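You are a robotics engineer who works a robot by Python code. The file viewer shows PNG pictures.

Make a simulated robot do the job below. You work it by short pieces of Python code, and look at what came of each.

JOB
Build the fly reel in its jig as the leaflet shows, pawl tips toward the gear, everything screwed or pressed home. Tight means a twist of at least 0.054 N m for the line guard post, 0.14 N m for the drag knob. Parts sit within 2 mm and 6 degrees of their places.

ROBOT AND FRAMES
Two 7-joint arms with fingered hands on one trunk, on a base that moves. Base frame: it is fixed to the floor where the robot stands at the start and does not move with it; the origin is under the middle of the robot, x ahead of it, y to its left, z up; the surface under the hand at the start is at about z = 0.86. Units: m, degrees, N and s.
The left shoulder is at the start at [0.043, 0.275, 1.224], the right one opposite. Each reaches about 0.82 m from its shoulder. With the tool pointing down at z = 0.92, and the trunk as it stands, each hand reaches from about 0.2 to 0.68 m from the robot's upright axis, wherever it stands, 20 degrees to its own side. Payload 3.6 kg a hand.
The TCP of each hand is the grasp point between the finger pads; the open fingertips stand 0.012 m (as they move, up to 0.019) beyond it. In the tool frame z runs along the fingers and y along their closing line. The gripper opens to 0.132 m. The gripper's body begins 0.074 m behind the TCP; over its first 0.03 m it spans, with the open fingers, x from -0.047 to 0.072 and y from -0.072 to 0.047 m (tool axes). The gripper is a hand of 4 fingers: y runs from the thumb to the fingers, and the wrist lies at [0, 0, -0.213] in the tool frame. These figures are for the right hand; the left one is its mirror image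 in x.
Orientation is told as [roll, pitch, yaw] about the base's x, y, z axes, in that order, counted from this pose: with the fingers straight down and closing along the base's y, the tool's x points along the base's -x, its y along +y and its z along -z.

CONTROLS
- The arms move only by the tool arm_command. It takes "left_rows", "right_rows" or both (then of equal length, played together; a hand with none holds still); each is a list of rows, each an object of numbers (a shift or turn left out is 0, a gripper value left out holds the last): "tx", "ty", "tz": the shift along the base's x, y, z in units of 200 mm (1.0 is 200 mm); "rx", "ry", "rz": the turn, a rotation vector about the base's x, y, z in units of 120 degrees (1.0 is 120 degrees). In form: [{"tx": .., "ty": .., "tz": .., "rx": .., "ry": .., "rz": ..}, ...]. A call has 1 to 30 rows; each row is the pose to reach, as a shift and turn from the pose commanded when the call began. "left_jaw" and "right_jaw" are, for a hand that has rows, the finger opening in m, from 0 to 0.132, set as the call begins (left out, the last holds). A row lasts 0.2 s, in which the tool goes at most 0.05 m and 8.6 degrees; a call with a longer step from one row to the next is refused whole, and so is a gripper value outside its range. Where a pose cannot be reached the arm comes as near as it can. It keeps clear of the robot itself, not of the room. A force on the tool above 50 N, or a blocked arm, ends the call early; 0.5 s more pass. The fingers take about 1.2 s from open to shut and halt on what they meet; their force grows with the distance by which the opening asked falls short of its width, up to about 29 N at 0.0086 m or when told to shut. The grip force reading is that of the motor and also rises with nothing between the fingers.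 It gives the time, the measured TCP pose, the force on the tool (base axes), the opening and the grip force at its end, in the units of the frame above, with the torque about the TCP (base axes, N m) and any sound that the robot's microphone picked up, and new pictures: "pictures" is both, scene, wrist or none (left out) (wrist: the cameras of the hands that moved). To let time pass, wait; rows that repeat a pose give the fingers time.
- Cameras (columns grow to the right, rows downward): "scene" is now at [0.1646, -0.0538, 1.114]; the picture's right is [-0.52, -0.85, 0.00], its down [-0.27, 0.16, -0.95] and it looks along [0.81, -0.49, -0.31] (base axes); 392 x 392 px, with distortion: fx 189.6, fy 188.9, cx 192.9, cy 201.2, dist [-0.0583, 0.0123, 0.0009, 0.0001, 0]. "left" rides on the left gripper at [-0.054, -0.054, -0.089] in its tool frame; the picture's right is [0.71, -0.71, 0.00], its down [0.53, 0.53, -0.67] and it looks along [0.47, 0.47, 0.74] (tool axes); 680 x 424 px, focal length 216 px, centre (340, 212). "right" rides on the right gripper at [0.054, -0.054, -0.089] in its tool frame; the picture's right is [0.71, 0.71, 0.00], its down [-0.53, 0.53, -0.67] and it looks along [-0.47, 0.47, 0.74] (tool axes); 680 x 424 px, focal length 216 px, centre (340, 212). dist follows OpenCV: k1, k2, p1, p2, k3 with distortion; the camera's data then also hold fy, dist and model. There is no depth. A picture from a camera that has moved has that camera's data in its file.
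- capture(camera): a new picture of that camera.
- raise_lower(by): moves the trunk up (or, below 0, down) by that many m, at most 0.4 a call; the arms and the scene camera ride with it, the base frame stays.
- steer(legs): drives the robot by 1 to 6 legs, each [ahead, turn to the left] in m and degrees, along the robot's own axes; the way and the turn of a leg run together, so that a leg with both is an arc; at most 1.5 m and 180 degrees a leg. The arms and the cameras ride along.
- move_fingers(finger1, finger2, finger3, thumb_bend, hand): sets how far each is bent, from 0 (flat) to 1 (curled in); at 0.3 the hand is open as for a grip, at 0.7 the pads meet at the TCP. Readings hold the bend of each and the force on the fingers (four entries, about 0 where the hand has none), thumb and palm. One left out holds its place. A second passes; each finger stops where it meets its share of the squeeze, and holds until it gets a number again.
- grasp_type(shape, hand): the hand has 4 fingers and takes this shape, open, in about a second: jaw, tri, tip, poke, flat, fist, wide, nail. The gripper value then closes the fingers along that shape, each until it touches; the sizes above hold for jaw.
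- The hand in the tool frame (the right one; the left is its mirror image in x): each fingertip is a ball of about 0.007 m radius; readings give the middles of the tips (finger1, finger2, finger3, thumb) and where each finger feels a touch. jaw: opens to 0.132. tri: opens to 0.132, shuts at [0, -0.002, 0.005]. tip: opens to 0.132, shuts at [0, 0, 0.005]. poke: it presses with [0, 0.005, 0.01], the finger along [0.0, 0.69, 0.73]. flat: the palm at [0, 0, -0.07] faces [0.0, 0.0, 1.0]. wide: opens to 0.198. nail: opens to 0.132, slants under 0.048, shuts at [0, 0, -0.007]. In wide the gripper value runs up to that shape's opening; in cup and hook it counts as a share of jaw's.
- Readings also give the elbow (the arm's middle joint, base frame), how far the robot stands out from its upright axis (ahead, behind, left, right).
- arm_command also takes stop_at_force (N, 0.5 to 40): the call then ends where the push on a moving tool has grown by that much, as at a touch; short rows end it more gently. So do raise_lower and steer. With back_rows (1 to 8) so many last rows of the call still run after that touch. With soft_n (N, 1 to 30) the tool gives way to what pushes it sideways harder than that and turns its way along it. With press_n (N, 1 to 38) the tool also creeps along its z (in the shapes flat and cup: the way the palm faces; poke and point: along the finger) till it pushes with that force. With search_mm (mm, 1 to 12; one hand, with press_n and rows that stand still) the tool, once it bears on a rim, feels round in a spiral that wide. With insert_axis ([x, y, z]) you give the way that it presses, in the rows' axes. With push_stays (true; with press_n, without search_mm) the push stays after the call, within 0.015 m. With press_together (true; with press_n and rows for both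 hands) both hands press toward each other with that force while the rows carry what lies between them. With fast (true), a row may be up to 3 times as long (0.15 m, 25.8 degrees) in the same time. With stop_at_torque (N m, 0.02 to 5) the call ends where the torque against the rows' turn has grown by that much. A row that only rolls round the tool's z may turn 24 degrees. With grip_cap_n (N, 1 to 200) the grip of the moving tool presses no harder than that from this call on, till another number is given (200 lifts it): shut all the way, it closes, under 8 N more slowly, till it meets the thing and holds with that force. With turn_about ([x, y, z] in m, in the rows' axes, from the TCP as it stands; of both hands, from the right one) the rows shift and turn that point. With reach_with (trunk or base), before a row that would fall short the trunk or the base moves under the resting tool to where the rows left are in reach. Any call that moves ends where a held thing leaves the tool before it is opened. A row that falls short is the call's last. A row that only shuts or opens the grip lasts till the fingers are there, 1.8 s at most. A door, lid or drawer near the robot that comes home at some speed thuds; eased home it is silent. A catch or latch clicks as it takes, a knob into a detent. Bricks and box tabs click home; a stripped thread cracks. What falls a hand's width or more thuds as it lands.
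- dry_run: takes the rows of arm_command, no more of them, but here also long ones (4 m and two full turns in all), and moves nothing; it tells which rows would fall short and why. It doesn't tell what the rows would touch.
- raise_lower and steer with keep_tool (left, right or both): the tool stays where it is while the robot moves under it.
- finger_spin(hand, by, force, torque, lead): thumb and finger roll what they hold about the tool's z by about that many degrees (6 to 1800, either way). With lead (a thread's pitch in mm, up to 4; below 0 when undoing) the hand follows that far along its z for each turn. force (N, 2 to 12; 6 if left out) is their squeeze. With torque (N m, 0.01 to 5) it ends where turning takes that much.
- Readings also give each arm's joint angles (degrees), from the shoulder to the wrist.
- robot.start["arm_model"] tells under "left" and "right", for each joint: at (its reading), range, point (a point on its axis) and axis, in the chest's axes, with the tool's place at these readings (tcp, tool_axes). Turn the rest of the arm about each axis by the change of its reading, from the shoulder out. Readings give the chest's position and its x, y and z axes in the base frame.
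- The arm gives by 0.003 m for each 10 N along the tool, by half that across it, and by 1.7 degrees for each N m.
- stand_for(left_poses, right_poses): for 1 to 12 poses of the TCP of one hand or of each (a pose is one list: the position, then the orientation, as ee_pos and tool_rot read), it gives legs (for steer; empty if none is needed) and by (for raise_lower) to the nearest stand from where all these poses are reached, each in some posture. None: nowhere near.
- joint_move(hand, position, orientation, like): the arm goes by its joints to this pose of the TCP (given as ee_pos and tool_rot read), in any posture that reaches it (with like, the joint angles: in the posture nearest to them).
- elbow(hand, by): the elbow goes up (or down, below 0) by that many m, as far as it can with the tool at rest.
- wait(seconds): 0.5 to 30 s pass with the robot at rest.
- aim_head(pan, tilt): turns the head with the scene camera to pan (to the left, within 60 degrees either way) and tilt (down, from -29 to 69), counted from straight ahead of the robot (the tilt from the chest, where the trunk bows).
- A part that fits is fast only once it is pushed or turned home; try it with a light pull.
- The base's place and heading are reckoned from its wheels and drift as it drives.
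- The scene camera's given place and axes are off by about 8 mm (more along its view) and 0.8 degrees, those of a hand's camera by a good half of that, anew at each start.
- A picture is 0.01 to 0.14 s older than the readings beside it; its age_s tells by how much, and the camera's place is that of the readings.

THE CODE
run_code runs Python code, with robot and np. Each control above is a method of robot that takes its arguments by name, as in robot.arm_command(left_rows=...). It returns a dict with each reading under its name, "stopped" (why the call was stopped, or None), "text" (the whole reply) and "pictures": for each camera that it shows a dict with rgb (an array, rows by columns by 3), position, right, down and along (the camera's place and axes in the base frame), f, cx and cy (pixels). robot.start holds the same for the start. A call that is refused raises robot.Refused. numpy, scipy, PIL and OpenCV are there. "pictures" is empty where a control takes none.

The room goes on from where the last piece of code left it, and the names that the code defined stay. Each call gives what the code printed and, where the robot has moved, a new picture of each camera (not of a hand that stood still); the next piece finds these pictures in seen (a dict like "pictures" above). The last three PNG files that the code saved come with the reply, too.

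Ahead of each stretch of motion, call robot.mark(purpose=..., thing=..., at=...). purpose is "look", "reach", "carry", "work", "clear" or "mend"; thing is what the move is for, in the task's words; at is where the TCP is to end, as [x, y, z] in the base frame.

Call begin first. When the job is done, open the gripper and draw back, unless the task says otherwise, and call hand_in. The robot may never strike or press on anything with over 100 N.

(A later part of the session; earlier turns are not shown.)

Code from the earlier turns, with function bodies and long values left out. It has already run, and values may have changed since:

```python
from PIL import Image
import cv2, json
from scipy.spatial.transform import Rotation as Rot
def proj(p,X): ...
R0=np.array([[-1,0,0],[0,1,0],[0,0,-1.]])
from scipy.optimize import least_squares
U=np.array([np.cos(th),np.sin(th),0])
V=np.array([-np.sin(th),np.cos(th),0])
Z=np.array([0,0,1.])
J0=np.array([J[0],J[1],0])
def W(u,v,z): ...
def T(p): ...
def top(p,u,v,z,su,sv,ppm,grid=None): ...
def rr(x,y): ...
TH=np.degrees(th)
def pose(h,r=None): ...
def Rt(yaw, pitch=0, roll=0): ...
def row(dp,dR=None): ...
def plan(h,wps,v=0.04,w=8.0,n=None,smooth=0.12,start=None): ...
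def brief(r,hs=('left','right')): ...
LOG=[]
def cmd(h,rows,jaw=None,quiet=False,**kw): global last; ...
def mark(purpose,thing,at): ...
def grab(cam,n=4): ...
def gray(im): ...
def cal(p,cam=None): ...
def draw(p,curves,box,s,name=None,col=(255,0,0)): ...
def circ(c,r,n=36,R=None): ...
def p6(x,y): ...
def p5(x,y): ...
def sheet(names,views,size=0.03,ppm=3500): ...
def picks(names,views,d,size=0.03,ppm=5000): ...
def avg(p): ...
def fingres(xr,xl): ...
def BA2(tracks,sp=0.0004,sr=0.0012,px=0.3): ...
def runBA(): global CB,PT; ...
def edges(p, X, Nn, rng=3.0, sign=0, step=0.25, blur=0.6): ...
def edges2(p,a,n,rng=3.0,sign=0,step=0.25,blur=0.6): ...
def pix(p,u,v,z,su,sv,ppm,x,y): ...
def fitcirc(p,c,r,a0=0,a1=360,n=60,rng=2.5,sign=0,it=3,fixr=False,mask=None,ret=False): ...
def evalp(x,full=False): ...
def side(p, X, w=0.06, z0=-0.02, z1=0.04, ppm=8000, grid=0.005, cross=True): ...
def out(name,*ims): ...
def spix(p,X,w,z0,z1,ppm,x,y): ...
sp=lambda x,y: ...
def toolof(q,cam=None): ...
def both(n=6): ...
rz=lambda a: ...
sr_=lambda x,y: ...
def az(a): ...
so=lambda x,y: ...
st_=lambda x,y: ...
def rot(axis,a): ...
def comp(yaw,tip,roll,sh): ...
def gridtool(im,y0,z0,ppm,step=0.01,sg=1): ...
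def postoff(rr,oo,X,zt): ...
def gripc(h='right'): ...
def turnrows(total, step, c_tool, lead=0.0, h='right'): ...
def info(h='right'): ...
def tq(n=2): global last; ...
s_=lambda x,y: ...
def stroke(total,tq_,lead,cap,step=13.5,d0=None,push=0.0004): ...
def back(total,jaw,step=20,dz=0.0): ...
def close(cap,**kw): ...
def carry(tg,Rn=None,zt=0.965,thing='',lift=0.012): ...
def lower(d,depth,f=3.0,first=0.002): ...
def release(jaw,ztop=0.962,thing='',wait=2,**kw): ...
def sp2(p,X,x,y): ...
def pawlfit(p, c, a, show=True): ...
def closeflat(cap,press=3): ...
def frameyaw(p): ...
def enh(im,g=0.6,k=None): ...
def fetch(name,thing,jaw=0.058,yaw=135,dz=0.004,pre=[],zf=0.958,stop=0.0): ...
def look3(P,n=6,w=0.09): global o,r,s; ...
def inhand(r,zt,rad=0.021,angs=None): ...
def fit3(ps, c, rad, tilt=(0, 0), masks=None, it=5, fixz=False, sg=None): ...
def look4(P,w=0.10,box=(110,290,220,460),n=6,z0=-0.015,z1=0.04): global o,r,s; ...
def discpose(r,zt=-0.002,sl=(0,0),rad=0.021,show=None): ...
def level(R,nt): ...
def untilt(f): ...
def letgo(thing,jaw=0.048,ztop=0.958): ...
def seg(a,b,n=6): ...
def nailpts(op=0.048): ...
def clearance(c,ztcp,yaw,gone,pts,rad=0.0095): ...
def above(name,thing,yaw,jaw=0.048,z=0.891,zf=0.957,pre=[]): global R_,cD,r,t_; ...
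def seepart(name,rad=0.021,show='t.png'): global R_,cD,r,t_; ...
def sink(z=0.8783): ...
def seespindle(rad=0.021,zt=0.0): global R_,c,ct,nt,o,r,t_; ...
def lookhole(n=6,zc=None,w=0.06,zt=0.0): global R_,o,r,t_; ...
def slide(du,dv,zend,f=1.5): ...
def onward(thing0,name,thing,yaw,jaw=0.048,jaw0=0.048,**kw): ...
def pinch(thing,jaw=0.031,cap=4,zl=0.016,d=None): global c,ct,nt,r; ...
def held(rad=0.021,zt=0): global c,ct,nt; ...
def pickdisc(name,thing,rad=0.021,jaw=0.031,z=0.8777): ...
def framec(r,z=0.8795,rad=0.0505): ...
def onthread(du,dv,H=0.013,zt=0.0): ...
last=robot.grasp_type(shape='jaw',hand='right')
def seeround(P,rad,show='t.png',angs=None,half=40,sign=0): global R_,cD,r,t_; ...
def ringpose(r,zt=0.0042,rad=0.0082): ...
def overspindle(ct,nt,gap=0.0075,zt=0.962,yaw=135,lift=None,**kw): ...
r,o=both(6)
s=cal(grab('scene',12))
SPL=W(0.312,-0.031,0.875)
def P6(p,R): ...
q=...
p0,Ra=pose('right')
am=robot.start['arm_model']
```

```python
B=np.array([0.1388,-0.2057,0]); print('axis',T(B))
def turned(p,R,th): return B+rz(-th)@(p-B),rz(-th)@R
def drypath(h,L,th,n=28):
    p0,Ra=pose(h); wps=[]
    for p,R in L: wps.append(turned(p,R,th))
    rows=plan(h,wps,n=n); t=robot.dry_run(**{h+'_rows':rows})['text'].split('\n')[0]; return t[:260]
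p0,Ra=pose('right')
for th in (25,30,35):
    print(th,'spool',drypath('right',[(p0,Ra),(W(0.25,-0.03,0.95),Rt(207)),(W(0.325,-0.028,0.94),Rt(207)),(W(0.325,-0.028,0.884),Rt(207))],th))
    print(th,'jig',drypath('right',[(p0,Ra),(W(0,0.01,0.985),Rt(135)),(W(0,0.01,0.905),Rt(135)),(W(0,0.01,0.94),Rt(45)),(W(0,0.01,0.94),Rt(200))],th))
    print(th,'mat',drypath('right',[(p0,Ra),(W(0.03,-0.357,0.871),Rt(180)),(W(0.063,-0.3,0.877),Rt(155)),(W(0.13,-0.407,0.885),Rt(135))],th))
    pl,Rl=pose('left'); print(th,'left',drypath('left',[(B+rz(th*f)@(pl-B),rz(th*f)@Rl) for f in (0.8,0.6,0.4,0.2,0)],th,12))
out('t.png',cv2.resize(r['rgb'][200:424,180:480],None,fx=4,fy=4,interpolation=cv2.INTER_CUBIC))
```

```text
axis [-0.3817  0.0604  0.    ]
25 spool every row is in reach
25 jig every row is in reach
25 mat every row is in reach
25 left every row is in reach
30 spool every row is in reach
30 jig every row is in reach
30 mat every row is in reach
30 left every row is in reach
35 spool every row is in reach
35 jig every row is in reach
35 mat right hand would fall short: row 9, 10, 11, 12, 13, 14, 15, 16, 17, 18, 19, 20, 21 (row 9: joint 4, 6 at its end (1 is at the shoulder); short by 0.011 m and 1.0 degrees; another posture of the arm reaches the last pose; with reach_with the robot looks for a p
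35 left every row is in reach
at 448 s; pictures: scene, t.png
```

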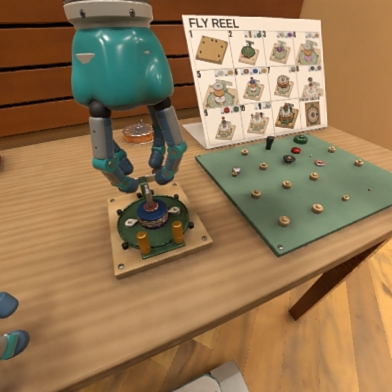

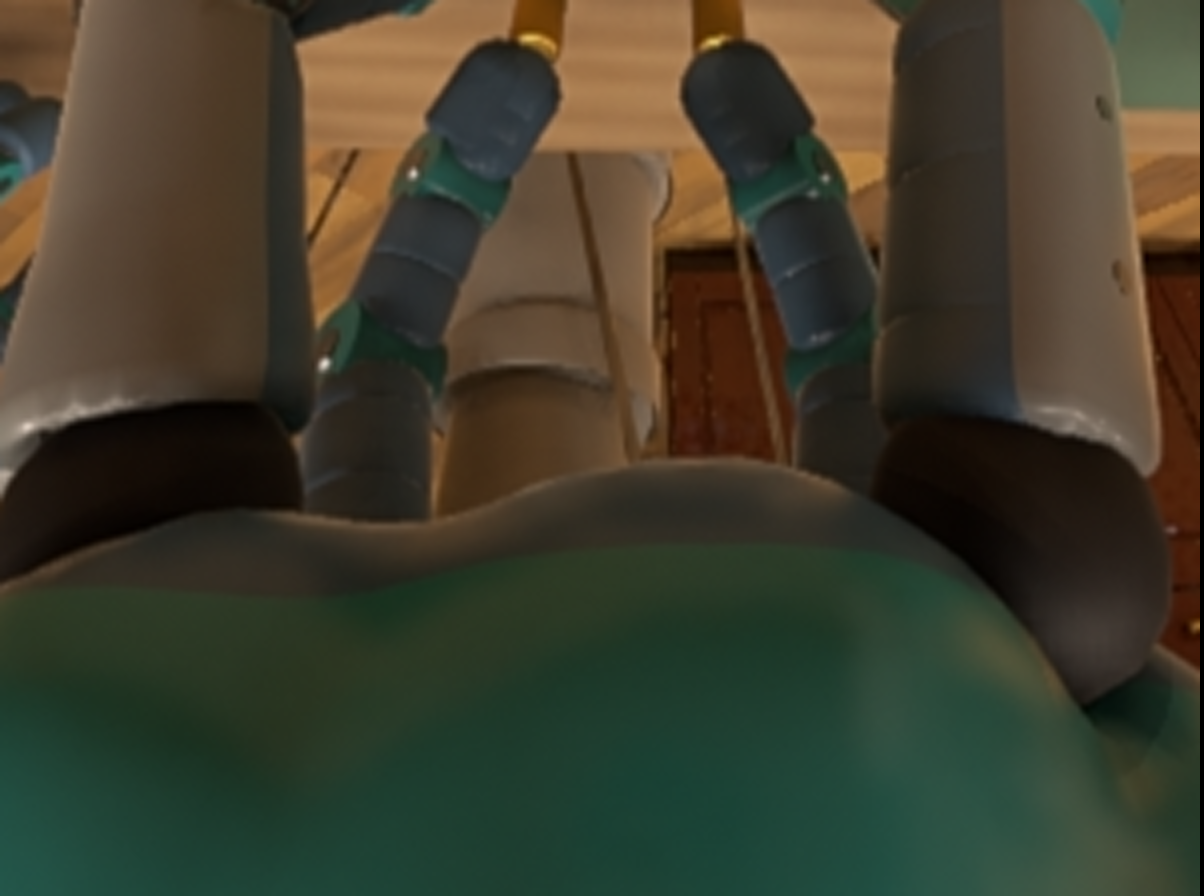

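```python
r_before=r; o_before=o
mark('reach','spool',W(0.315,-0.03,0.884))
last=robot.steer(legs=[[0.0,27.0]],keep_tool='both'); LOG.append(last); brief(last); print([l for l in last['text'].split('\n') if l.startswith(('robot x','chest p'))])
r,o=both(6)
out('t.png',top(r_before,0.0,0.01,0.8733,0.17,0.15,5000,0.01),top(r,0.0,0.01,0.8733,0.17,0.15,5000,0.01))
Image.fromarray(o['rgb']).resize((1360,848),Image.BICUBIC).save('o.png')
```

```text
t 452.2 stopped: None
left uvz [-110.1  162.   902.3] rpy [-21.   22.5  64.6] F [-0.1, 0.3, 0.1] M [0.03, 0.0, 0.02] gap 0.036 grip 0.0 q [109.0, 25.6, -126.3, 121.6, -150.8, 11.5, 115.4]
right uvz [ -5.3   2.3 963. ] rpy [  0.1  -0.3 134. ] F [-0.6, 0.5, 0.4] M [-0.01, -0.01, -0.02] gap 0.0341 grip 0.0 q [62.7, 55.7, -64.0, 133.0, -100.5, 92.6, 69.5]
['robot x, y, heading: [0.1384, -0.2286, 8.8]', 'chest position: [0.1429, -0.2329, 1.2117]']
at 452 s; pictures: scene, right, left, t.png, o.png
```

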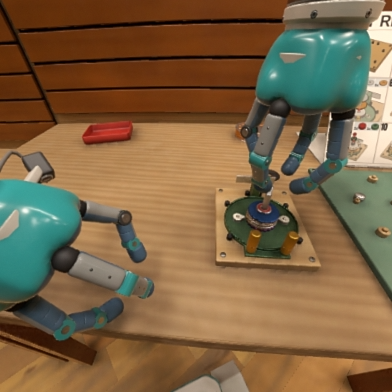

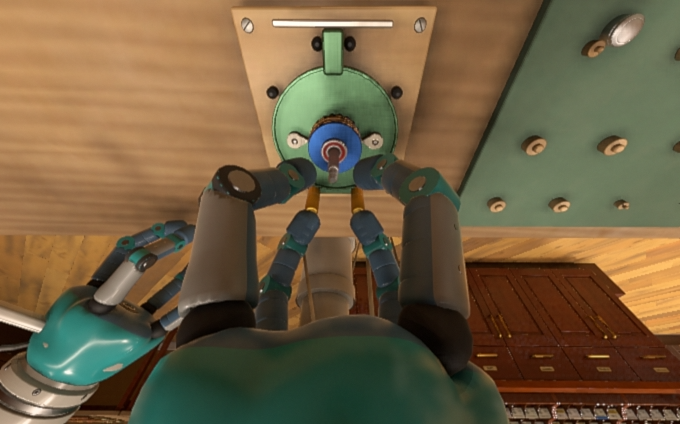

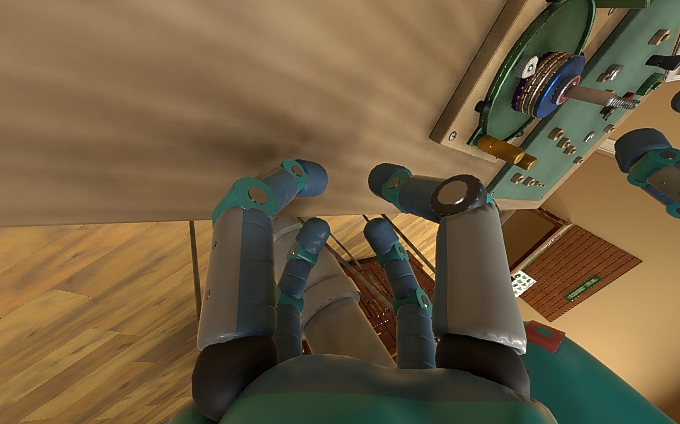

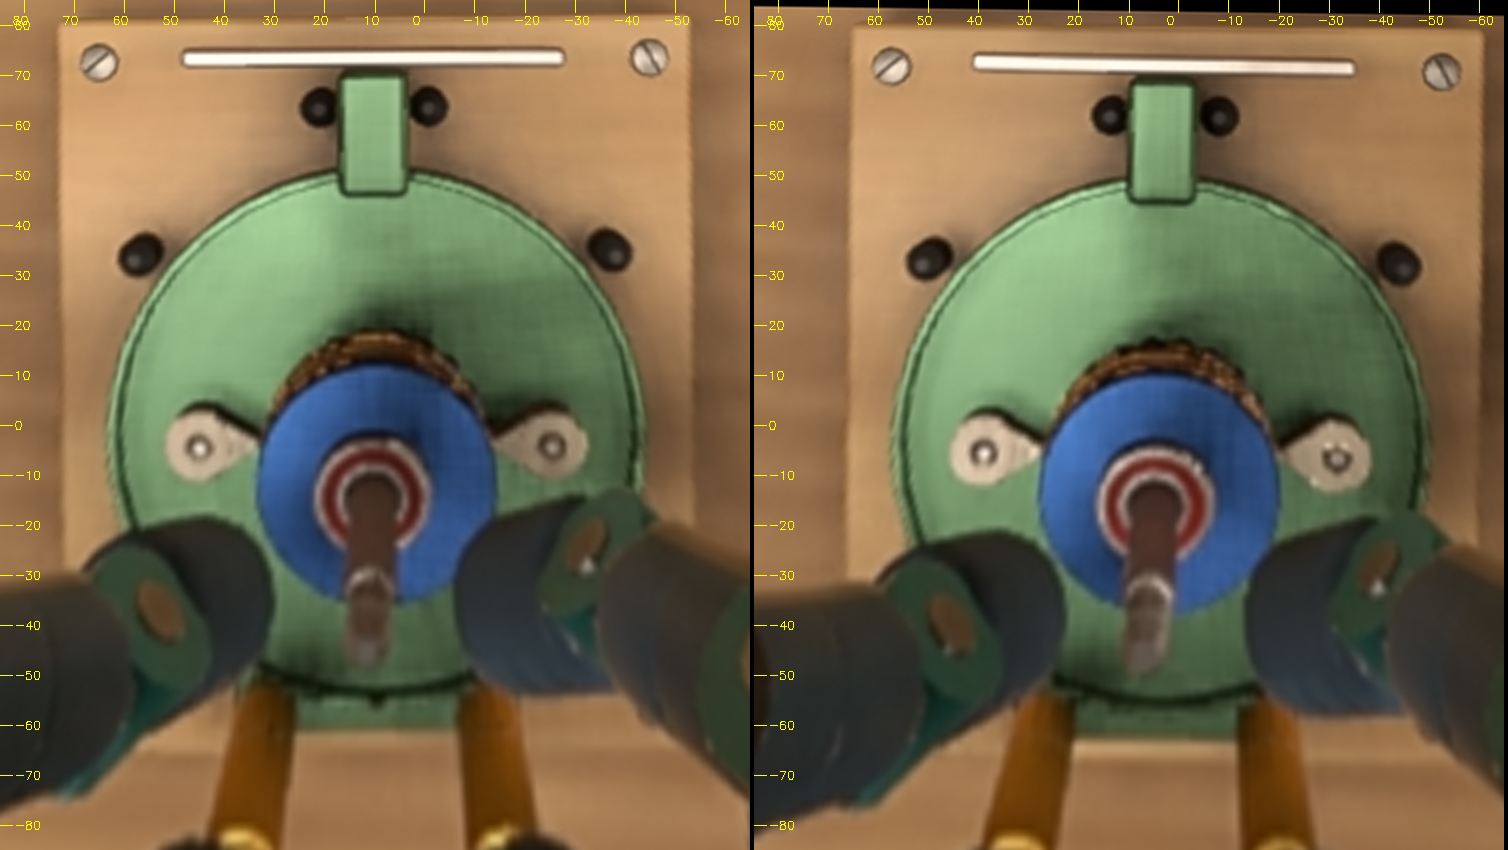

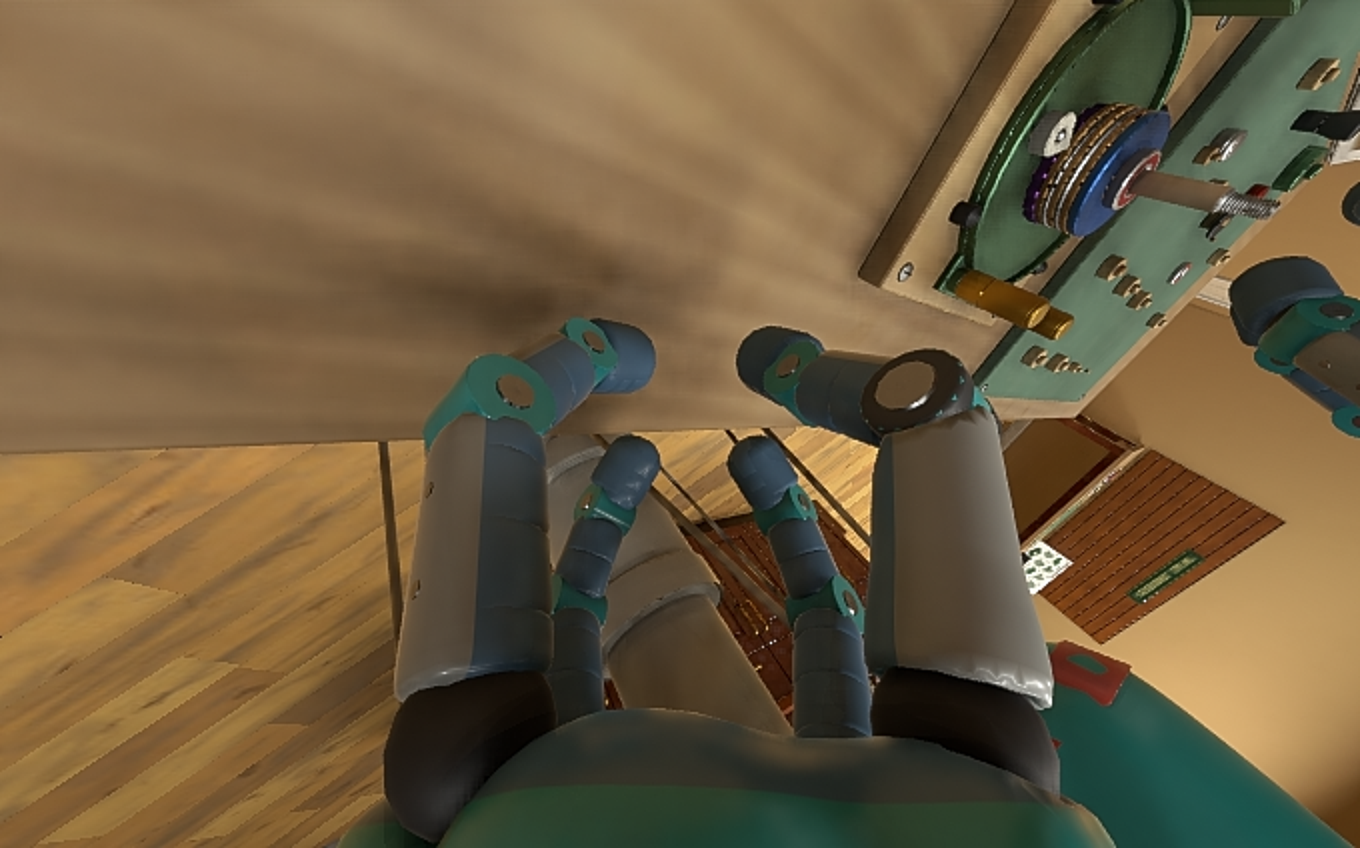

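```python
def blob(p,c,rad,sign=0):
    c_,r_,e_=fitcirc(p,c,rad,sign=sign,rng=2.5,it=5,fixr=True); return c_
nomf=[(.0722,-.0445,.8733,.0037),(.0714,.0657,.8733,.0037),(-.0061,-.1641,.877,.0075),(-.006,-.232,.877,.0075),(-.0746,-.1645,.877,.0075)]
A_=[];B_=[];ims=[]
for u,v,z,rad in nomf:
    g=W(u,v,z); g2=W(0,0.01,z)+rz(-1.2)@(g-W(0,0.01,z))-0.002*U-0.0065*V
    ia=top(r_before,u,v,z,0.024,0.024,6000); t2=T(g2); ib=top(r,t2[0],t2[1],z,0.024,0.024,6000)
    ga,gb=[np.float32(gray(i)) for i in (ia,ib)]; m=cv2.matchTemplate(ga,gb[24:-24,24:-24],cv2.TM_CCOEFF_NORMED); _,mx,_,(x,y)=cv2.minMaxLoc(m)
    A_.append([u-(y-24)/6000,v-(x-24)/6000]); B_.append(t2[:2]); print(np.round(np.array(A_[-1])*1000,1),t2[:2]*1000,round(mx,2)); ims+=[np.vstack([ia,ib])]
A_=np.array(A_);B_=np.array(B_); ma,mb=A_.mean(0),B_.mean(0); H=(A_-ma).T@(B_-mb); ang=np.degrees(np.arctan2(H[0,1]-H[1,0],H[0,0]+H[1,1])); R2=rz(ang)[:2,:2]; t2=mb-R2@ma
print('angle',ang,'shift',t2*1000,'res',((A_@R2.T+t2)-B_)*1000); out('t.png',*ims)
OLD=(J0.copy(),U.copy(),V.copy(),TH)
newJ0=J0+t2[0]*U+t2[1]*V+0.0006*U
J0=newJ0; U=rz(ang)@U; V=rz(ang)@V; TH=TH+ang; SP=W(0.0,0.0098,0.9397)
print(TH); cf=framec(r); brief(last)
out('u.png',enh(side(o,SP,w=0.06,z0=-0.05,z1=0.016,ppm=10000,grid=0.002),0.8))
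```

```text
[ 72.  -44.8] [ 69.0428 -52.5001] 0.9
[71.2 65.4] [70.5508 57.6925] 0.95
[  -6.4 -164.3] [ -11.7447 -170.4341] 0.96
[  -6.5 -232.2] [ -13.0667 -238.3213] 0.97
[ -75.3 -164.7] [ -80.2381 -169.3994] 0.89
angle -1.1202147687988715 shift [-1.9888 -6.2845] res [[ 0.1115 -0.0174]
 [-0.042  -0.0154]
 [ 0.1124  0.0401]
 [ 0.0403  0.0416]
 [-0.2222 -0.0488]]
-18.02021476879887
rim [  0.7971   9.6873 879.5   ] 50.55 0.17
t 452.2 stopped: None
left uvz [-111.9  166.1  902.3] rpy [-21.   22.5  65.7] F [-0.1, 0.3, 0.1] M [0.03, 0.0, 0.02] gap 0.036 grip 0.0 q [109.0, 25.6, -126.3, 121.6, -150.8, 11.5, 115.4]
right uvz [ -4.1   8.5 963. ] rpy [  0.1  -0.3 135.1] F [-0.6, 0.5, 0.4] M [-0.01, -0.01, -0.02] gap 0.0341 grip 0.0 q [62.7, 55.7, -64.0, 133.0, -100.5, 92.6, 69.5]
at 452 s; pictures: t.png, u.png
```

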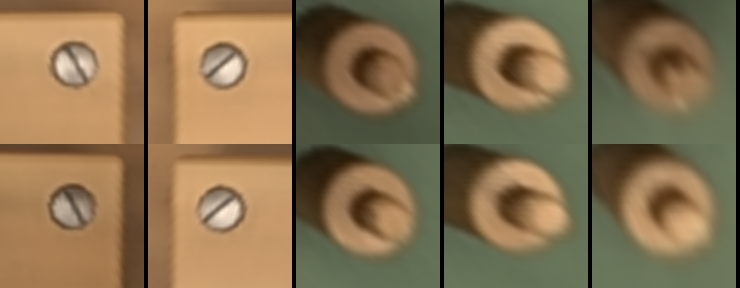

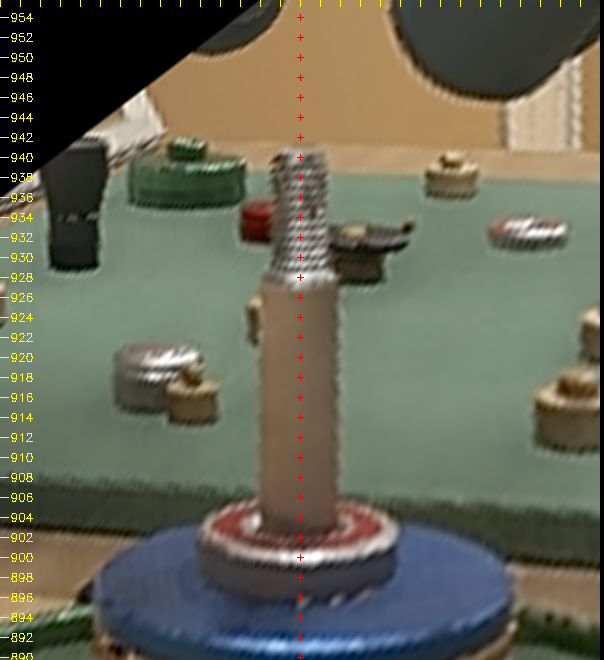

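```python
mark('reach','spool',W(0.315,-0.03,0.884))
wps=[(W(0.08,0.0,0.968),Rt(150),0.035),(W(0.27,-0.027,0.955),Rt(203)),(W(0.30,-0.029,0.945),Rt(205),0.015)]
rows=plan('right',wps,v=0.04); rows.append(rows[-1]); print(robot.dry_run(right_rows=rows)['text'].split('\n')[0])
cmd('right',rows,jaw=0.115); info()
r=cal(grab('right',8)); t_,R_=toolof(r)
Image.fromarray(r['rgb']).resize((1360,848),Image.BICUBIC).save('r.png')
out('t.png',top(r,0.315,-0.03,0.887,0.13,0.13,7000,0.01),top(r,0.33,-0.03,0.861,0.3,0.3,3000,0.02))
```

```text
every row is in reach
t 455.2 stopped: None
right uvz [300.6 -30.2 944.6] rpy [   0.1    0.  -154.9] F [0.4, 0.5, 0.3] M [0.0, 0.02, -0.01] gap 0.1144 grip 0.0 q [68.7, 52.4, -65.2, 64.5, -95.7, 85.1, -63.4]
  >> right joints allow a turn about the tool's z of: [230.0, -100.0]
tips [[0.0647, -0.0002, 0.0051], [0.0, 0.0638, 0.0049], [-0.0642, 0.0001, 0.0047], [-0.0004, -0.0646, 0.0061]] ff [0.0, 0.1, 0.1, 0.0, 0.1, 0.1] touch None
at 455 s; pictures: scene, right, r.png, t.png
```

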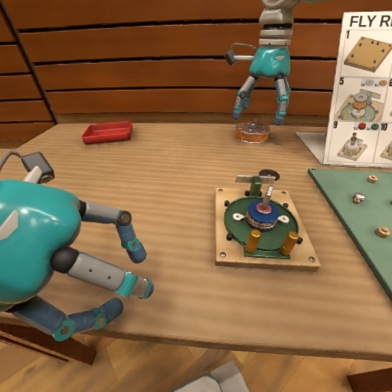

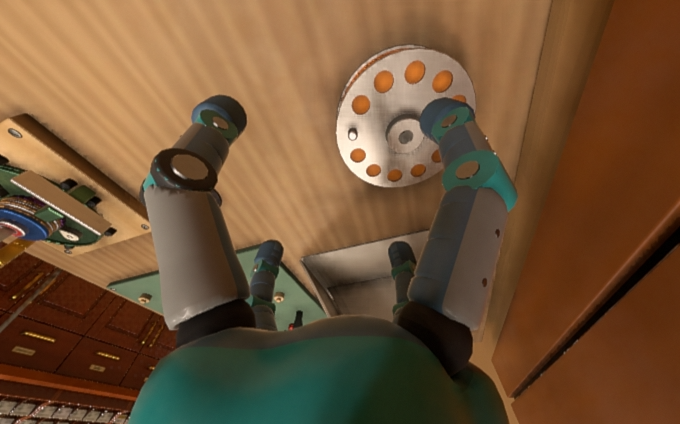

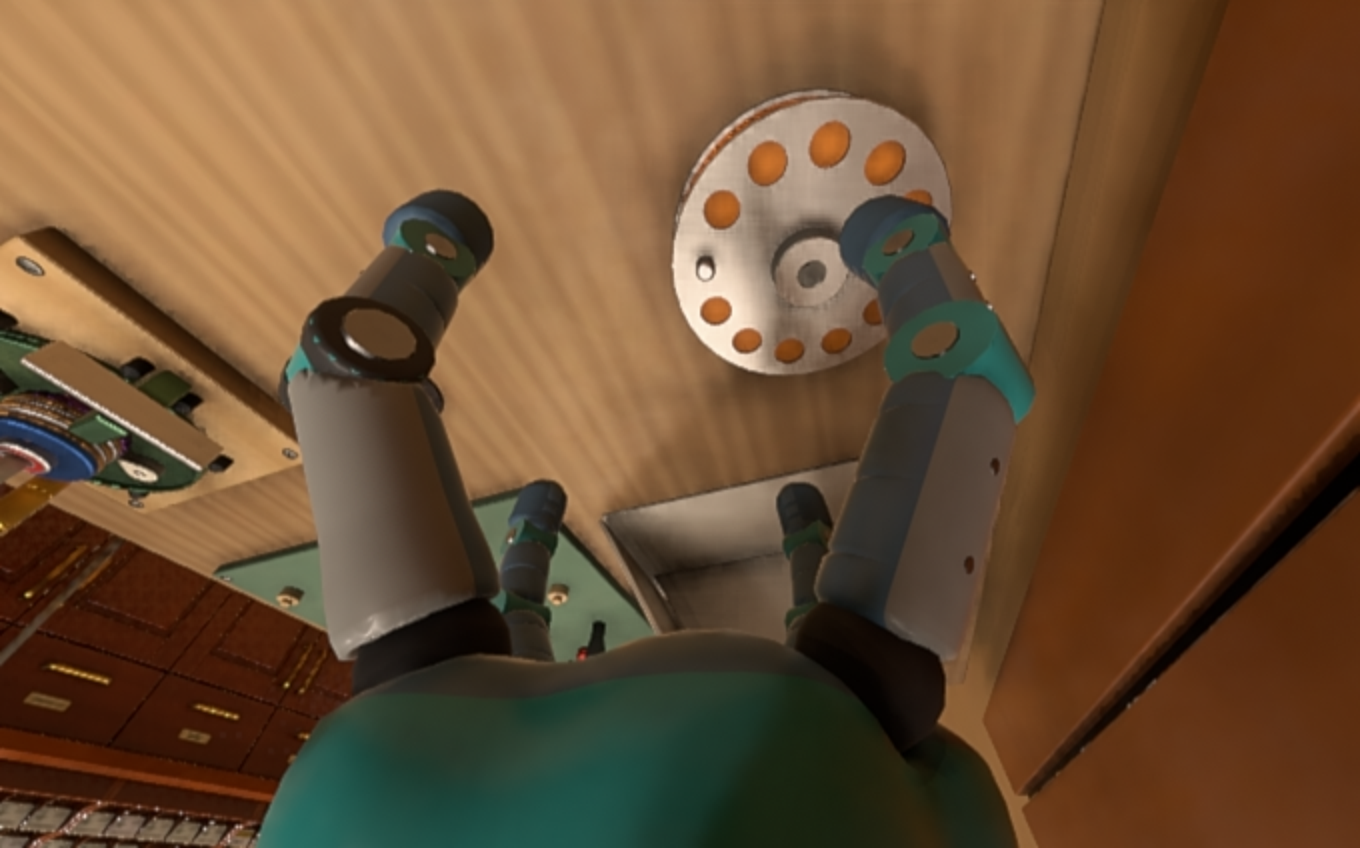

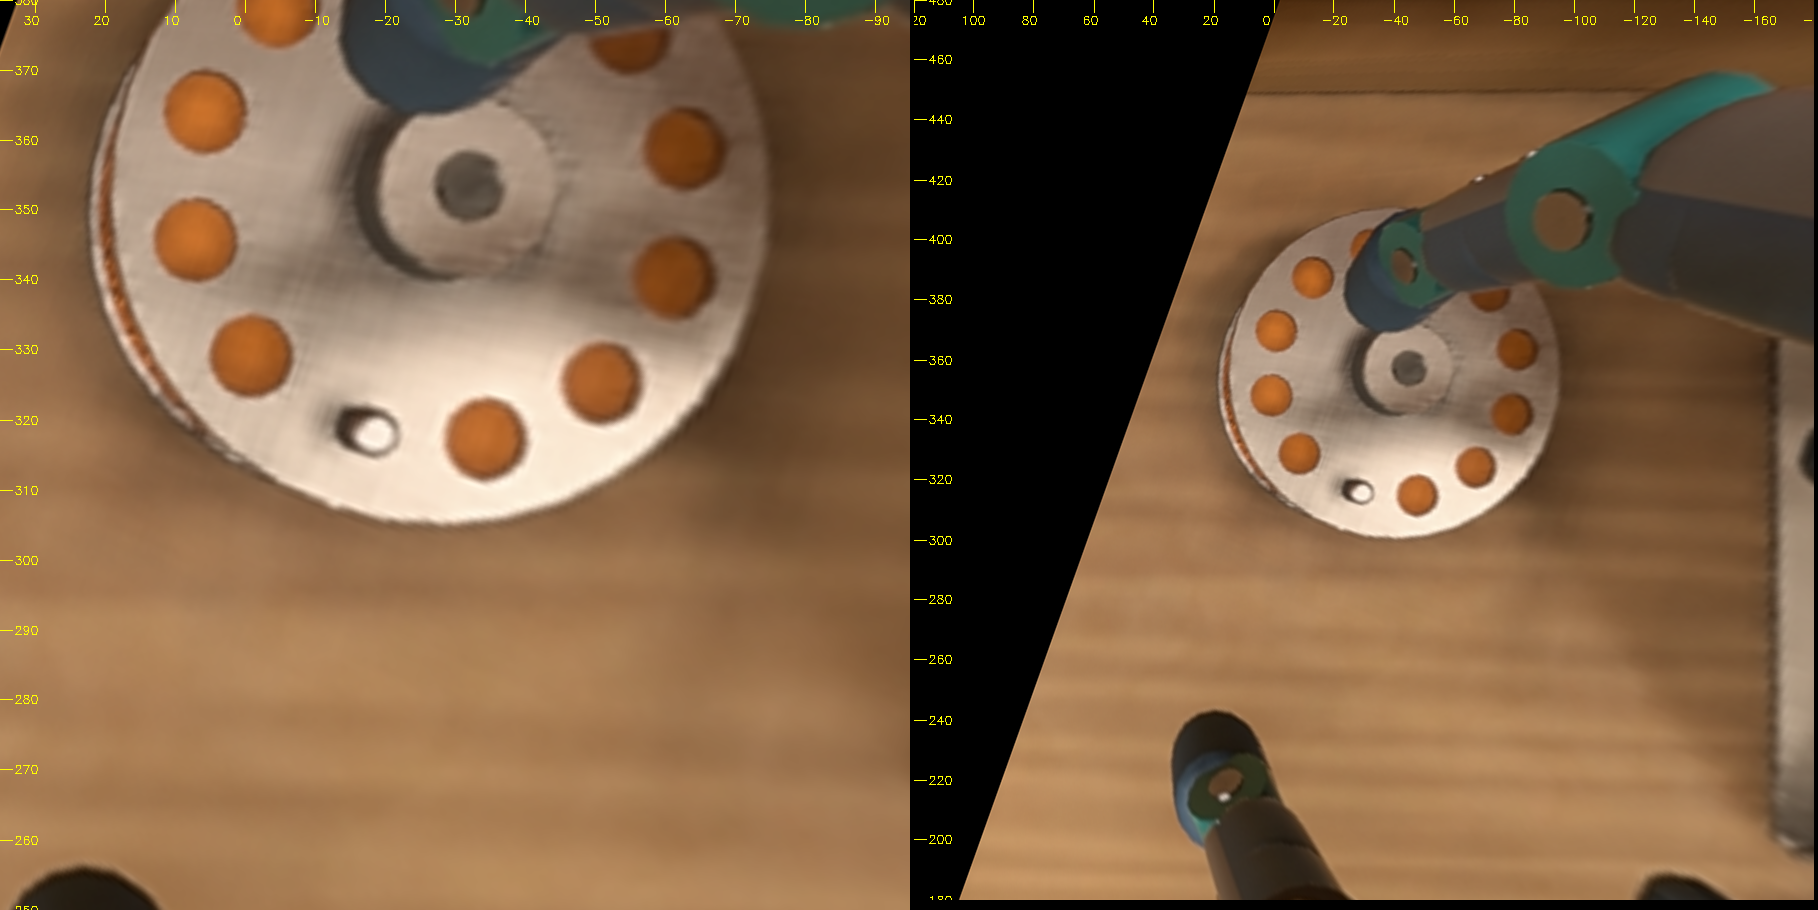

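```python
def holes(p,c,z,su=0.11,ppm=7000):
    t=T(c); im=top(p,t[0],t[1],z,su,su,ppm).astype(np.float32); R,G,Bl=im[...,0],im[...,1],im[...,2]
    m=(((R-Bl)/(R+1)>0.72)&(R>70)).astype(np.uint8); m=cv2.morphologyEx(m,cv2.MORPH_OPEN,np.ones((9,9)))
    n,l,st,ce=cv2.connectedComponentsWithStats(m); P=[]
    for i in range(1,n):
        w_,h_,a=st[i,2:5]
        if 0.0095*ppm<w_<0.014*ppm and 0.0095*ppm<h_<0.014*ppm and a>0.7*w_*h_: P.append([t[0]+su/2-ce[i,1]/ppm,t[1]+su/2-ce[i,0]/ppm])
    P=np.array(P); a0=np.degrees(np.arctan2(P[:,1]-t[1],P[:,0]-t[0])); ph=np.degrees(np.angle(np.exp(1j*np.radians(a0*12)).mean()))/12; k=np.round((a0-ph)/30)
    o_=least_squares(lambda x:((P-x[:2])-x[2]*np.c_[np.cos(np.radians(x[3]+30*k)),np.sin(np.radians(x[3]+30*k))]).ravel()*1000,[t[0],t[1],0.035,ph],x_scale=[1e-3,1e-3,1e-3,1])
    x=o_.x; print('holes',len(P),'centre',x[:2]*1000,'r',round(x[2]*1000,2),'phase',round(x[3],2),'res',abs(o_.fun).max().round(2)); return W(x[0],x[1],z),x[2],x[3]
cS,rh,ph=holes(r,W(0.352,-0.028,0.887),0.887)
c_,r_,e_=fitcirc(r,cS,0.047,a0=np.r_[170:290:3],sign=-1); print(T(c_)*1000,r_,e_)
c_,r_,e_=fitcirc(r,W(0.352,-0.028,0.863),0.047,a0=np.r_[70:120:2],sign=-1,rng=4); print('bottom',T(c_)*1000,r_,e_)
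VS=[r]
p0,Ra=pose('right')
for u in (0.352,):
    print(robot.dry_run(right_rows=plan('right',[(W(u,-0.028,0.925),None),(W(u,-0.028,0.884),None)],v=0.015))['text'])
```

```text
holes 6 centre [352.2059 -27.7938] r 35.6 phase 10.7 res 0.23
[351.6705 -28.3343 887.    ] 0.04637429554139679 0.060905182604292785
bottom [352.1497 -28.8085 863.    ] 0.04754326478959526 0.04133243593031771
every row is in reach
right fingertips at the last pose, as now bent (base frame): [[0.873, -0.507, 0.879], [0.817, -0.578, 0.879], [0.746, -0.523, 0.879], [0.801, -0.45, 0.878]]
at 455 s; pictures: scene
```

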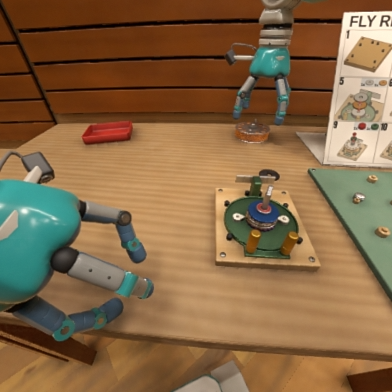

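```python
cS=W(0.3518,-0.0268,0.8893)
mark('reach','spool',[cS[0],cS[1],0.884])
tg=cS.copy(); tg[2]=0.8845
rows=plan('right',[(W(0.346,-0.027,0.94),Rt(205.6),0.022),(tg+0.03*Z,None,0.015),(tg,None,0.012)]); rows.append(rows[-1])
cmd('right',rows); info()
r=cal(grab('right',8)); t_,R_=toolof(r); print('tool',T(t_)*1000); VS.append(r)
cS,rh,ph=holes(r,cS,0.8893)
Image.fromarray(r['rgb']).resize((1360,848),Image.BICUBIC).save('r.png')
out('t.png',top(r,0.352,-0.027,0.8893,0.13,0.13,7000,0.01))
```

```text
t 457.1 stopped: None
right uvz [350.9 -25.4 884.3] rpy [  -0.4    0.1 -154.6] F [-0.6, 0.3, -0.2] M [-0.02, -0.01, 0.01] gap 0.1144 grip 0.0 q [71.1, 34.4, -66.5, 25.0, -95.7, 78.7, -85.7]
  >> right joints allow a turn about the tool's z of: [260.0, -80.0]
tips [[0.0647, -0.0002, 0.0051], [0.0, 0.0638, 0.0049], [-0.0642, 0.0001, 0.0047], [-0.0004, -0.0646, 0.0061]] ff [0.0, 0.1, 0.0, 0.1, 0.0, 0.0] touch None
tool [351.5345 -25.5789 883.8749]
holes 4 centre [354.1046 -23.8519] r 33.96 phase 10.36 res 0.37
at 457 s; pictures: scene, right, r.png, t.png
```

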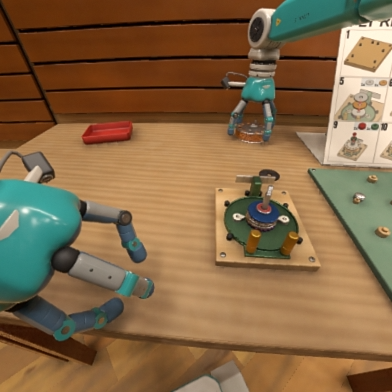

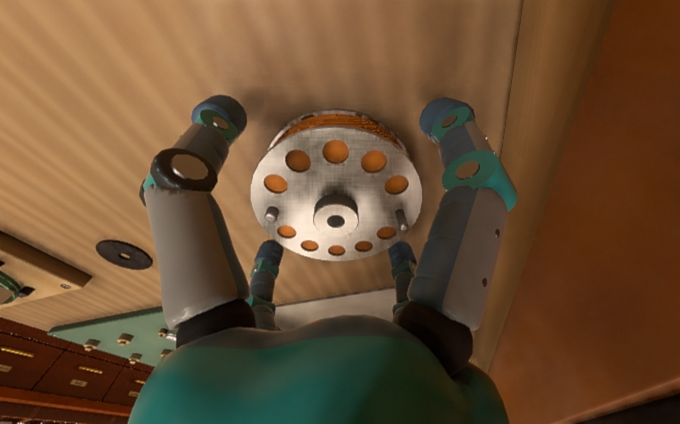

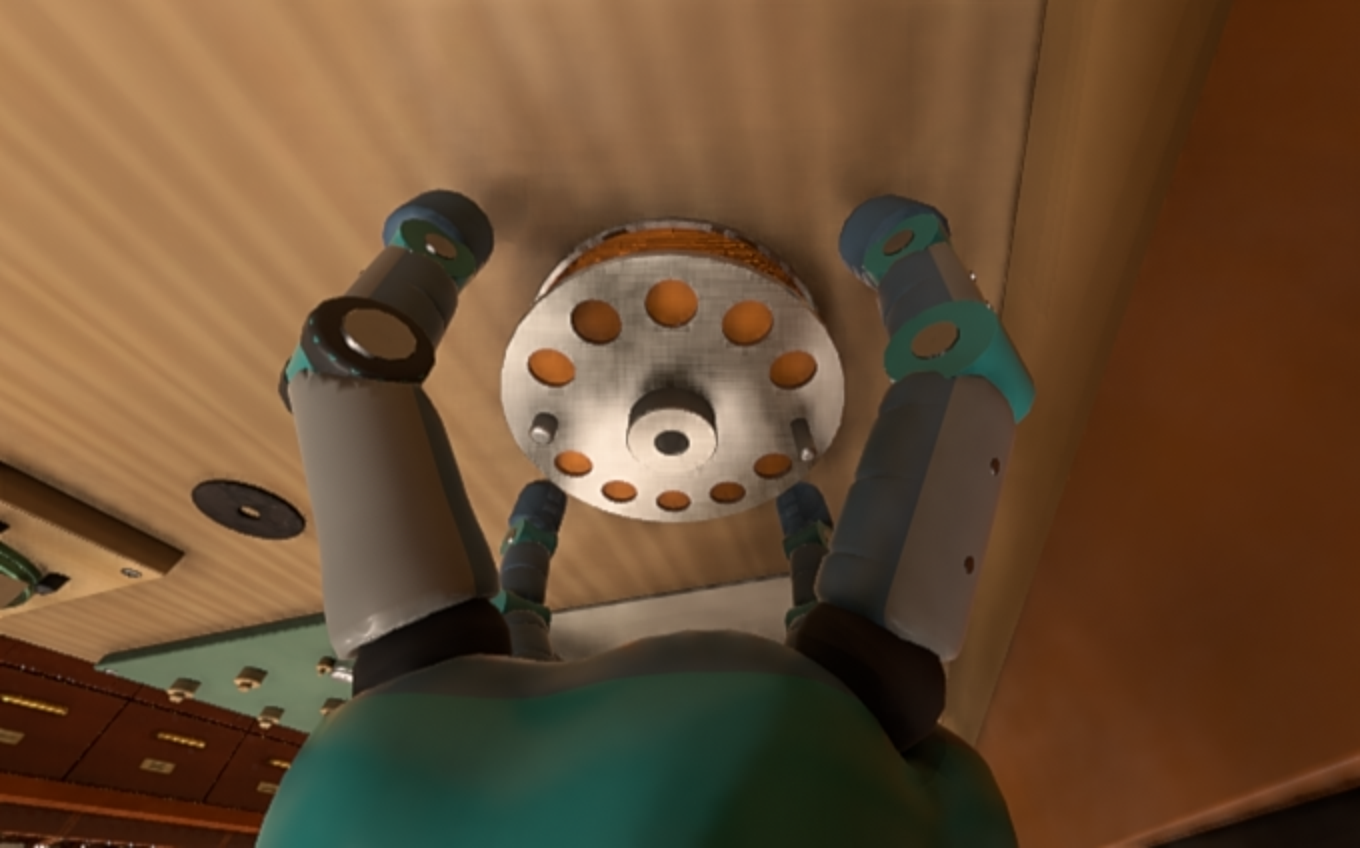

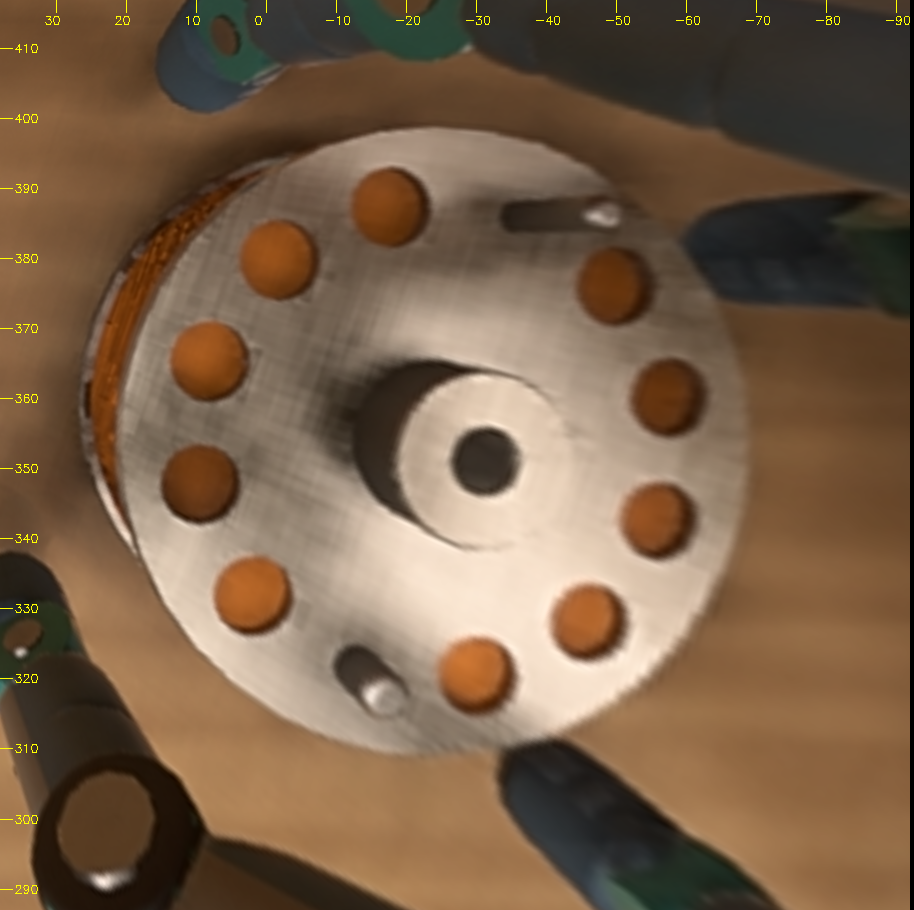

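```python
d=0.0013*U-0.0036*V-0.003*Z
cmd('right',[row(d*0.7),row(d),row(d)],jaw=0.083,grip_cap_n=12); info()
if min(np.array(last['right_finger forces'])[[0,1,2,4]])<3: cmd('right',[row(0*Z)]*2); info()
r=cal(grab('right',8)); t_,R_=toolof(r); print('tool',T(t_)*1000); VS.append(r)
out('t.png',top(r,0.352,-0.029,0.8828,0.13,0.13,7000,0.01))
```

```text
t 458.1 stopped: None
right uvz [353.1 -30.7 880.9] rpy [  -0.4    0.1 -154.6] F [-0.1, -0.1, -0.7] M [0.03, 0.0, 0.02] gap 0.0871 grip 12.1 q [70.8, 34.1, -66.4, 23.7, -95.6, 78.2, -86.8]
  >> right joints allow a turn about the tool's z of: [270.0, -80.0]
tips [[0.0477, 0.0001, 0.0047], [0.0003, 0.0482, 0.0046], [-0.0503, 0.0003, 0.0055], [0.0002, -0.0528, 0.0064]] ff [5.1, 4.3, 4.9, 0.0, 1.5, 0.0] touch [[0.0437, 0.0002, 0.0041], [-0.0005, 0.0438, 0.0054], [-0.0441, 0.0, 0.0046], [0.0004, -0.0482, -0.0012]]
t 459.0 stopped: None
right uvz [353.1 -30.4 881. ] rpy [  -0.4    0.1 -154.6] F [-0.1, -0.2, 0.0] M [-0.04, -0.04, -0.02] gap 0.0855 grip 8.8 q [70.8, 34.1, -66.4, 23.7, -95.6, 78.2, -86.8]
  >> right joints allow a turn about the tool's z of: [270.0, -80.0]
tips [[0.0477, 0.0001, 0.0047], [0.0003, 0.0482, 0.0046], [-0.0496, 0.0002, 0.0051], [-0.0003, -0.0519, 0.0059]] ff [7.5, 6.8, 7.6, 0.0, 3.8, 0.0] touch [[0.044, 0.0004, 0.0055], [-0.0004, 0.043, 0.0049], [-0.0451, -0.0001, 0.0051], [-0.0004, -0.0479, -0.0033]]
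tool [353.1105 -30.93   880.2295]
at 459 s; pictures: scene, right, t.png
```

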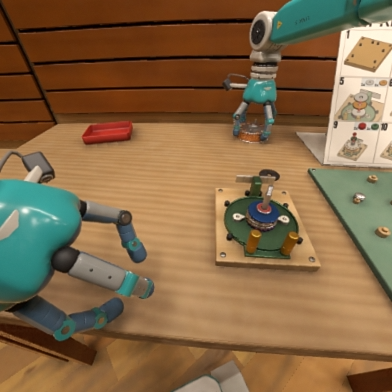

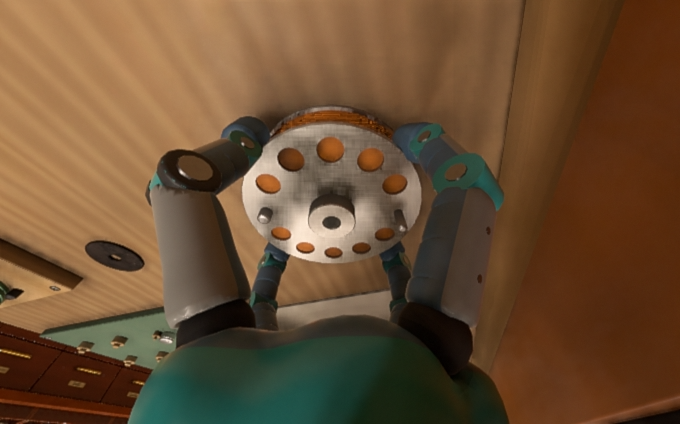

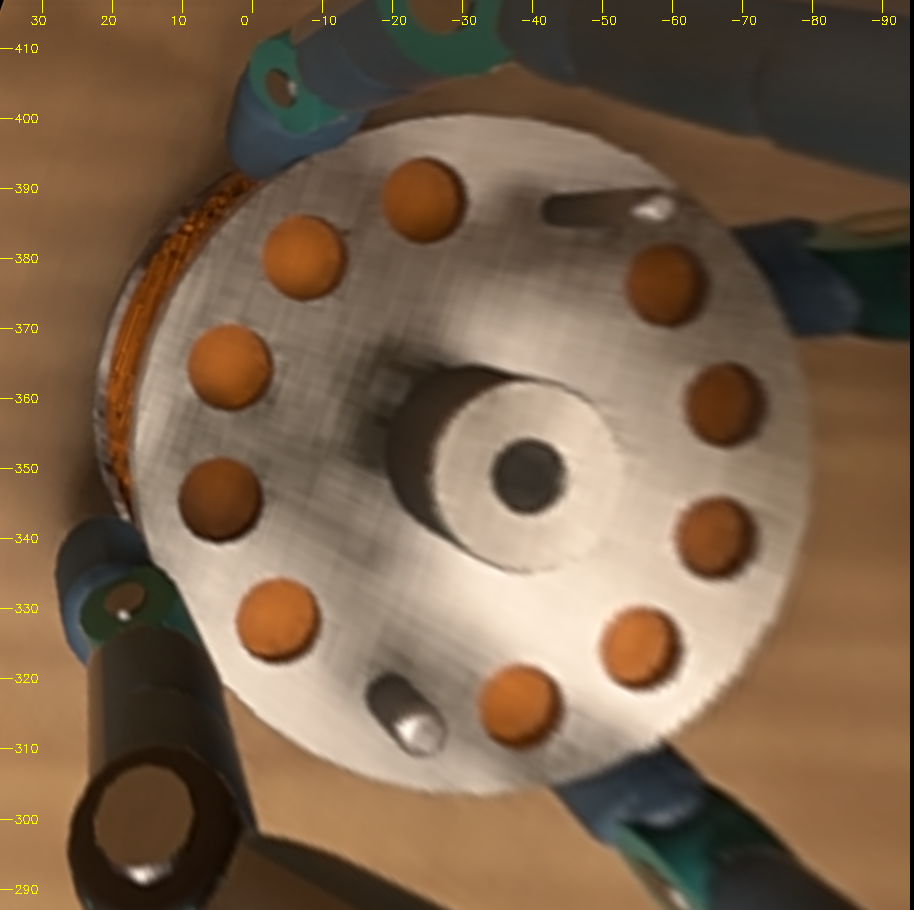

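```python
cmd('right',[row(0*Z)]*2,jaw=0.078,grip_cap_n=14); info()
mark('carry','spool',[SP[0],SP[1],0.906])
cmd('right',[row(z*Z-0.3*z*U) for z in (0.002,0.006,0.013,0.022)]); info()
r=cal(grab('right',8)); t_,R_=toolof(r); print('tool',T(t_)*1000)
def spoolfit(r,c,ph,sl=(0,0),rh=0.0366,show='t.png',skip=(),rim=None,fixz=False):
    # holes (r 5.8) on their circle; ph = azimuth of the long pin
    an=np.radians(np.arange(0,360,20))
    def model(x):
        n=Z-x[3]*U-x[4]*V; n/=np.linalg.norm(n); e1=np.cross(V,n); e1/=np.linalg.norm(e1); e2=np.cross(n,e1); cc=c+(x[0]*U+x[1]*V+x[2]*Z)*1e-3
        Nn=np.outer(np.cos(an),e1)+np.outer(np.sin(an),e2); X=[];N=[]
        for k in (1,2,3,4,5,7,8,9,10,11):
            if k in skip: continue
            a=np.radians(x[5]+30*k); X.append(cc+rh*(np.cos(a)*e1+np.sin(a)*e2)+x[6]*1e-3*Nn); N.append(Nn)
        return np.vstack(X),np.vstack(N),cc,n
    x=np.array([0,0,0,*sl,ph,5.8],float)
    for i in range(6):
        X,Nn,_,_=model(x); q_,n_,g=edges(r,X,Nn,4 if i<2 else 2,0); ok=g>0.3*np.percentile(g,70)
        f=lambda y:np.r_[((proj(r,model(y)[0])-q_)*n_).sum(1)[ok],y[2]*(10 if fixz else 0.01)]
        o_=least_squares(f,x,loss='cauchy',f_scale=0.3); x=o_.x
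    X,Nn,cc,n=model(x); t_,R_=toolof(r)
    print('spool',T(cc)*1000,'tilt',round(np.degrees(np.arctan(np.hypot(x[3],x[4]))),2),'high az',round(np.degrees(np.arctan2(x[4],x[3]))%360),'pin az',round(x[5],2),'hole r',round(x[6],2),'res',round(np.median(abs(o_.fun)),2),'in tool',R_.T@(cc-t_)*1000,(R_.T@n).round(3))
    if show:
        uv=proj(r,cc)[0].astype(int); box=np.array([max(uv[0]-110,0),max(uv[1]-110,0),uv[0]+110,uv[1]+80]); out(show,draw(r,[X,[cc]],box,4))
    return cc,n,x[5],R_.T@(cc-t_),R_.T@n
spoolfit(VS[0],W(0.3528,-0.0296,0.8828),340.7,skip=(11,1,10),show=None); spoolfit(VS[1],W(0.3528,-0.0296,0.8828),340.7,show=None); spoolfit(VS[2],W(0.3522,-0.031,0.8828),340.7,show=None)
cS,nS,phS,ctS,ntS=spoolfit(r,t_+0.002*Z,340.7)
```

```text
t 459.5 stopped: None
right uvz [353.1 -30.4 881. ] rpy [  -0.4    0.1 -154.6] F [1.1, 0.4, 0.1] M [-0.01, -0.01, 0.01] gap 0.0854 grip 13.7 q [70.8, 34.1, -66.4, 23.7, -95.6, 78.2, -86.8]
  >> right joints allow a turn about the tool's z of: [270.0, -80.0]
tips [[0.0477, 0.0001, 0.0047], [0.0, 0.0474, 0.0051], [-0.0496, 0.0002, 0.0051], [-0.0001, -0.0511, 0.0064]] ff [11.6, 10.9, 11.9, 0.0, 8.7, 0.0] touch [[0.044, -0.0001, 0.0044], [0.0, 0.0431, 0.0061], [-0.0447, 0.0006, 0.005], [0.0007, -0.0479, -0.0029]]
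t 460.7 stopped: None
right uvz [346.7 -29.3 903.3] rpy [  -0.4    0.1 -154.5] F [0.6, -0.2, -0.3] M [-0.02, -0.01, -0.03] gap 0.0854 grip 13.7 q [70.6, 39.9, -66.5, 35.8, -95.7, 80.7, -80.3]
  >> right joints allow a turn about the tool's z of: [250.0, -90.0]
tips [[0.0477, 0.0001, 0.0047], [0.0, 0.0474, 0.0051], [-0.0496, 0.0002, 0.0051], [-0.0001, -0.0511, 0.0064]] ff [11.7, 11.1, 11.9, 0.0, 8.7, 0.0] touch [[0.0438, 0.0006, 0.0049], [-0.0006, 0.0434, 0.0049], [-0.045, -0.0005, 0.0048], [0.0002, -0.0484, -0.0025]]
tool [347.5635 -29.3427 903.8692]
spool [352.8003 -30.008  882.629 ] tilt 0.14 high az 118 pin az 340.55 hole r 6.13 res 0.08 in tool [47.6632 21.3672 62.1416] [ 0.001  0.004 -1.   ]
spool [351.8092 -29.4689 882.769 ] tilt 0.11 high az 41 pin az 340.48 hole r 6.08 res 0.11 in tool [-1.4251  3.6398  1.0731] [ 0.    -0.008 -1.   ]
spool [352.396  -31.2908 883.2528] tilt 0.25 high az 151 pin az 340.62 hole r 6.09 res 0.11 in tool [-0.7942 -0.0037 -3.0249] [ 0.005 -0.004 -1.   ]
spool [346.9456 -29.7824 907.081 ] tilt 0.73 high az 120 pin az 340.72 hole r 6.08 res 0.12 in tool [-0.7387  0.1078 -3.2146] [ 0.004  0.006 -1.   ]
at 461 s; pictures: scene, right, t.png
```

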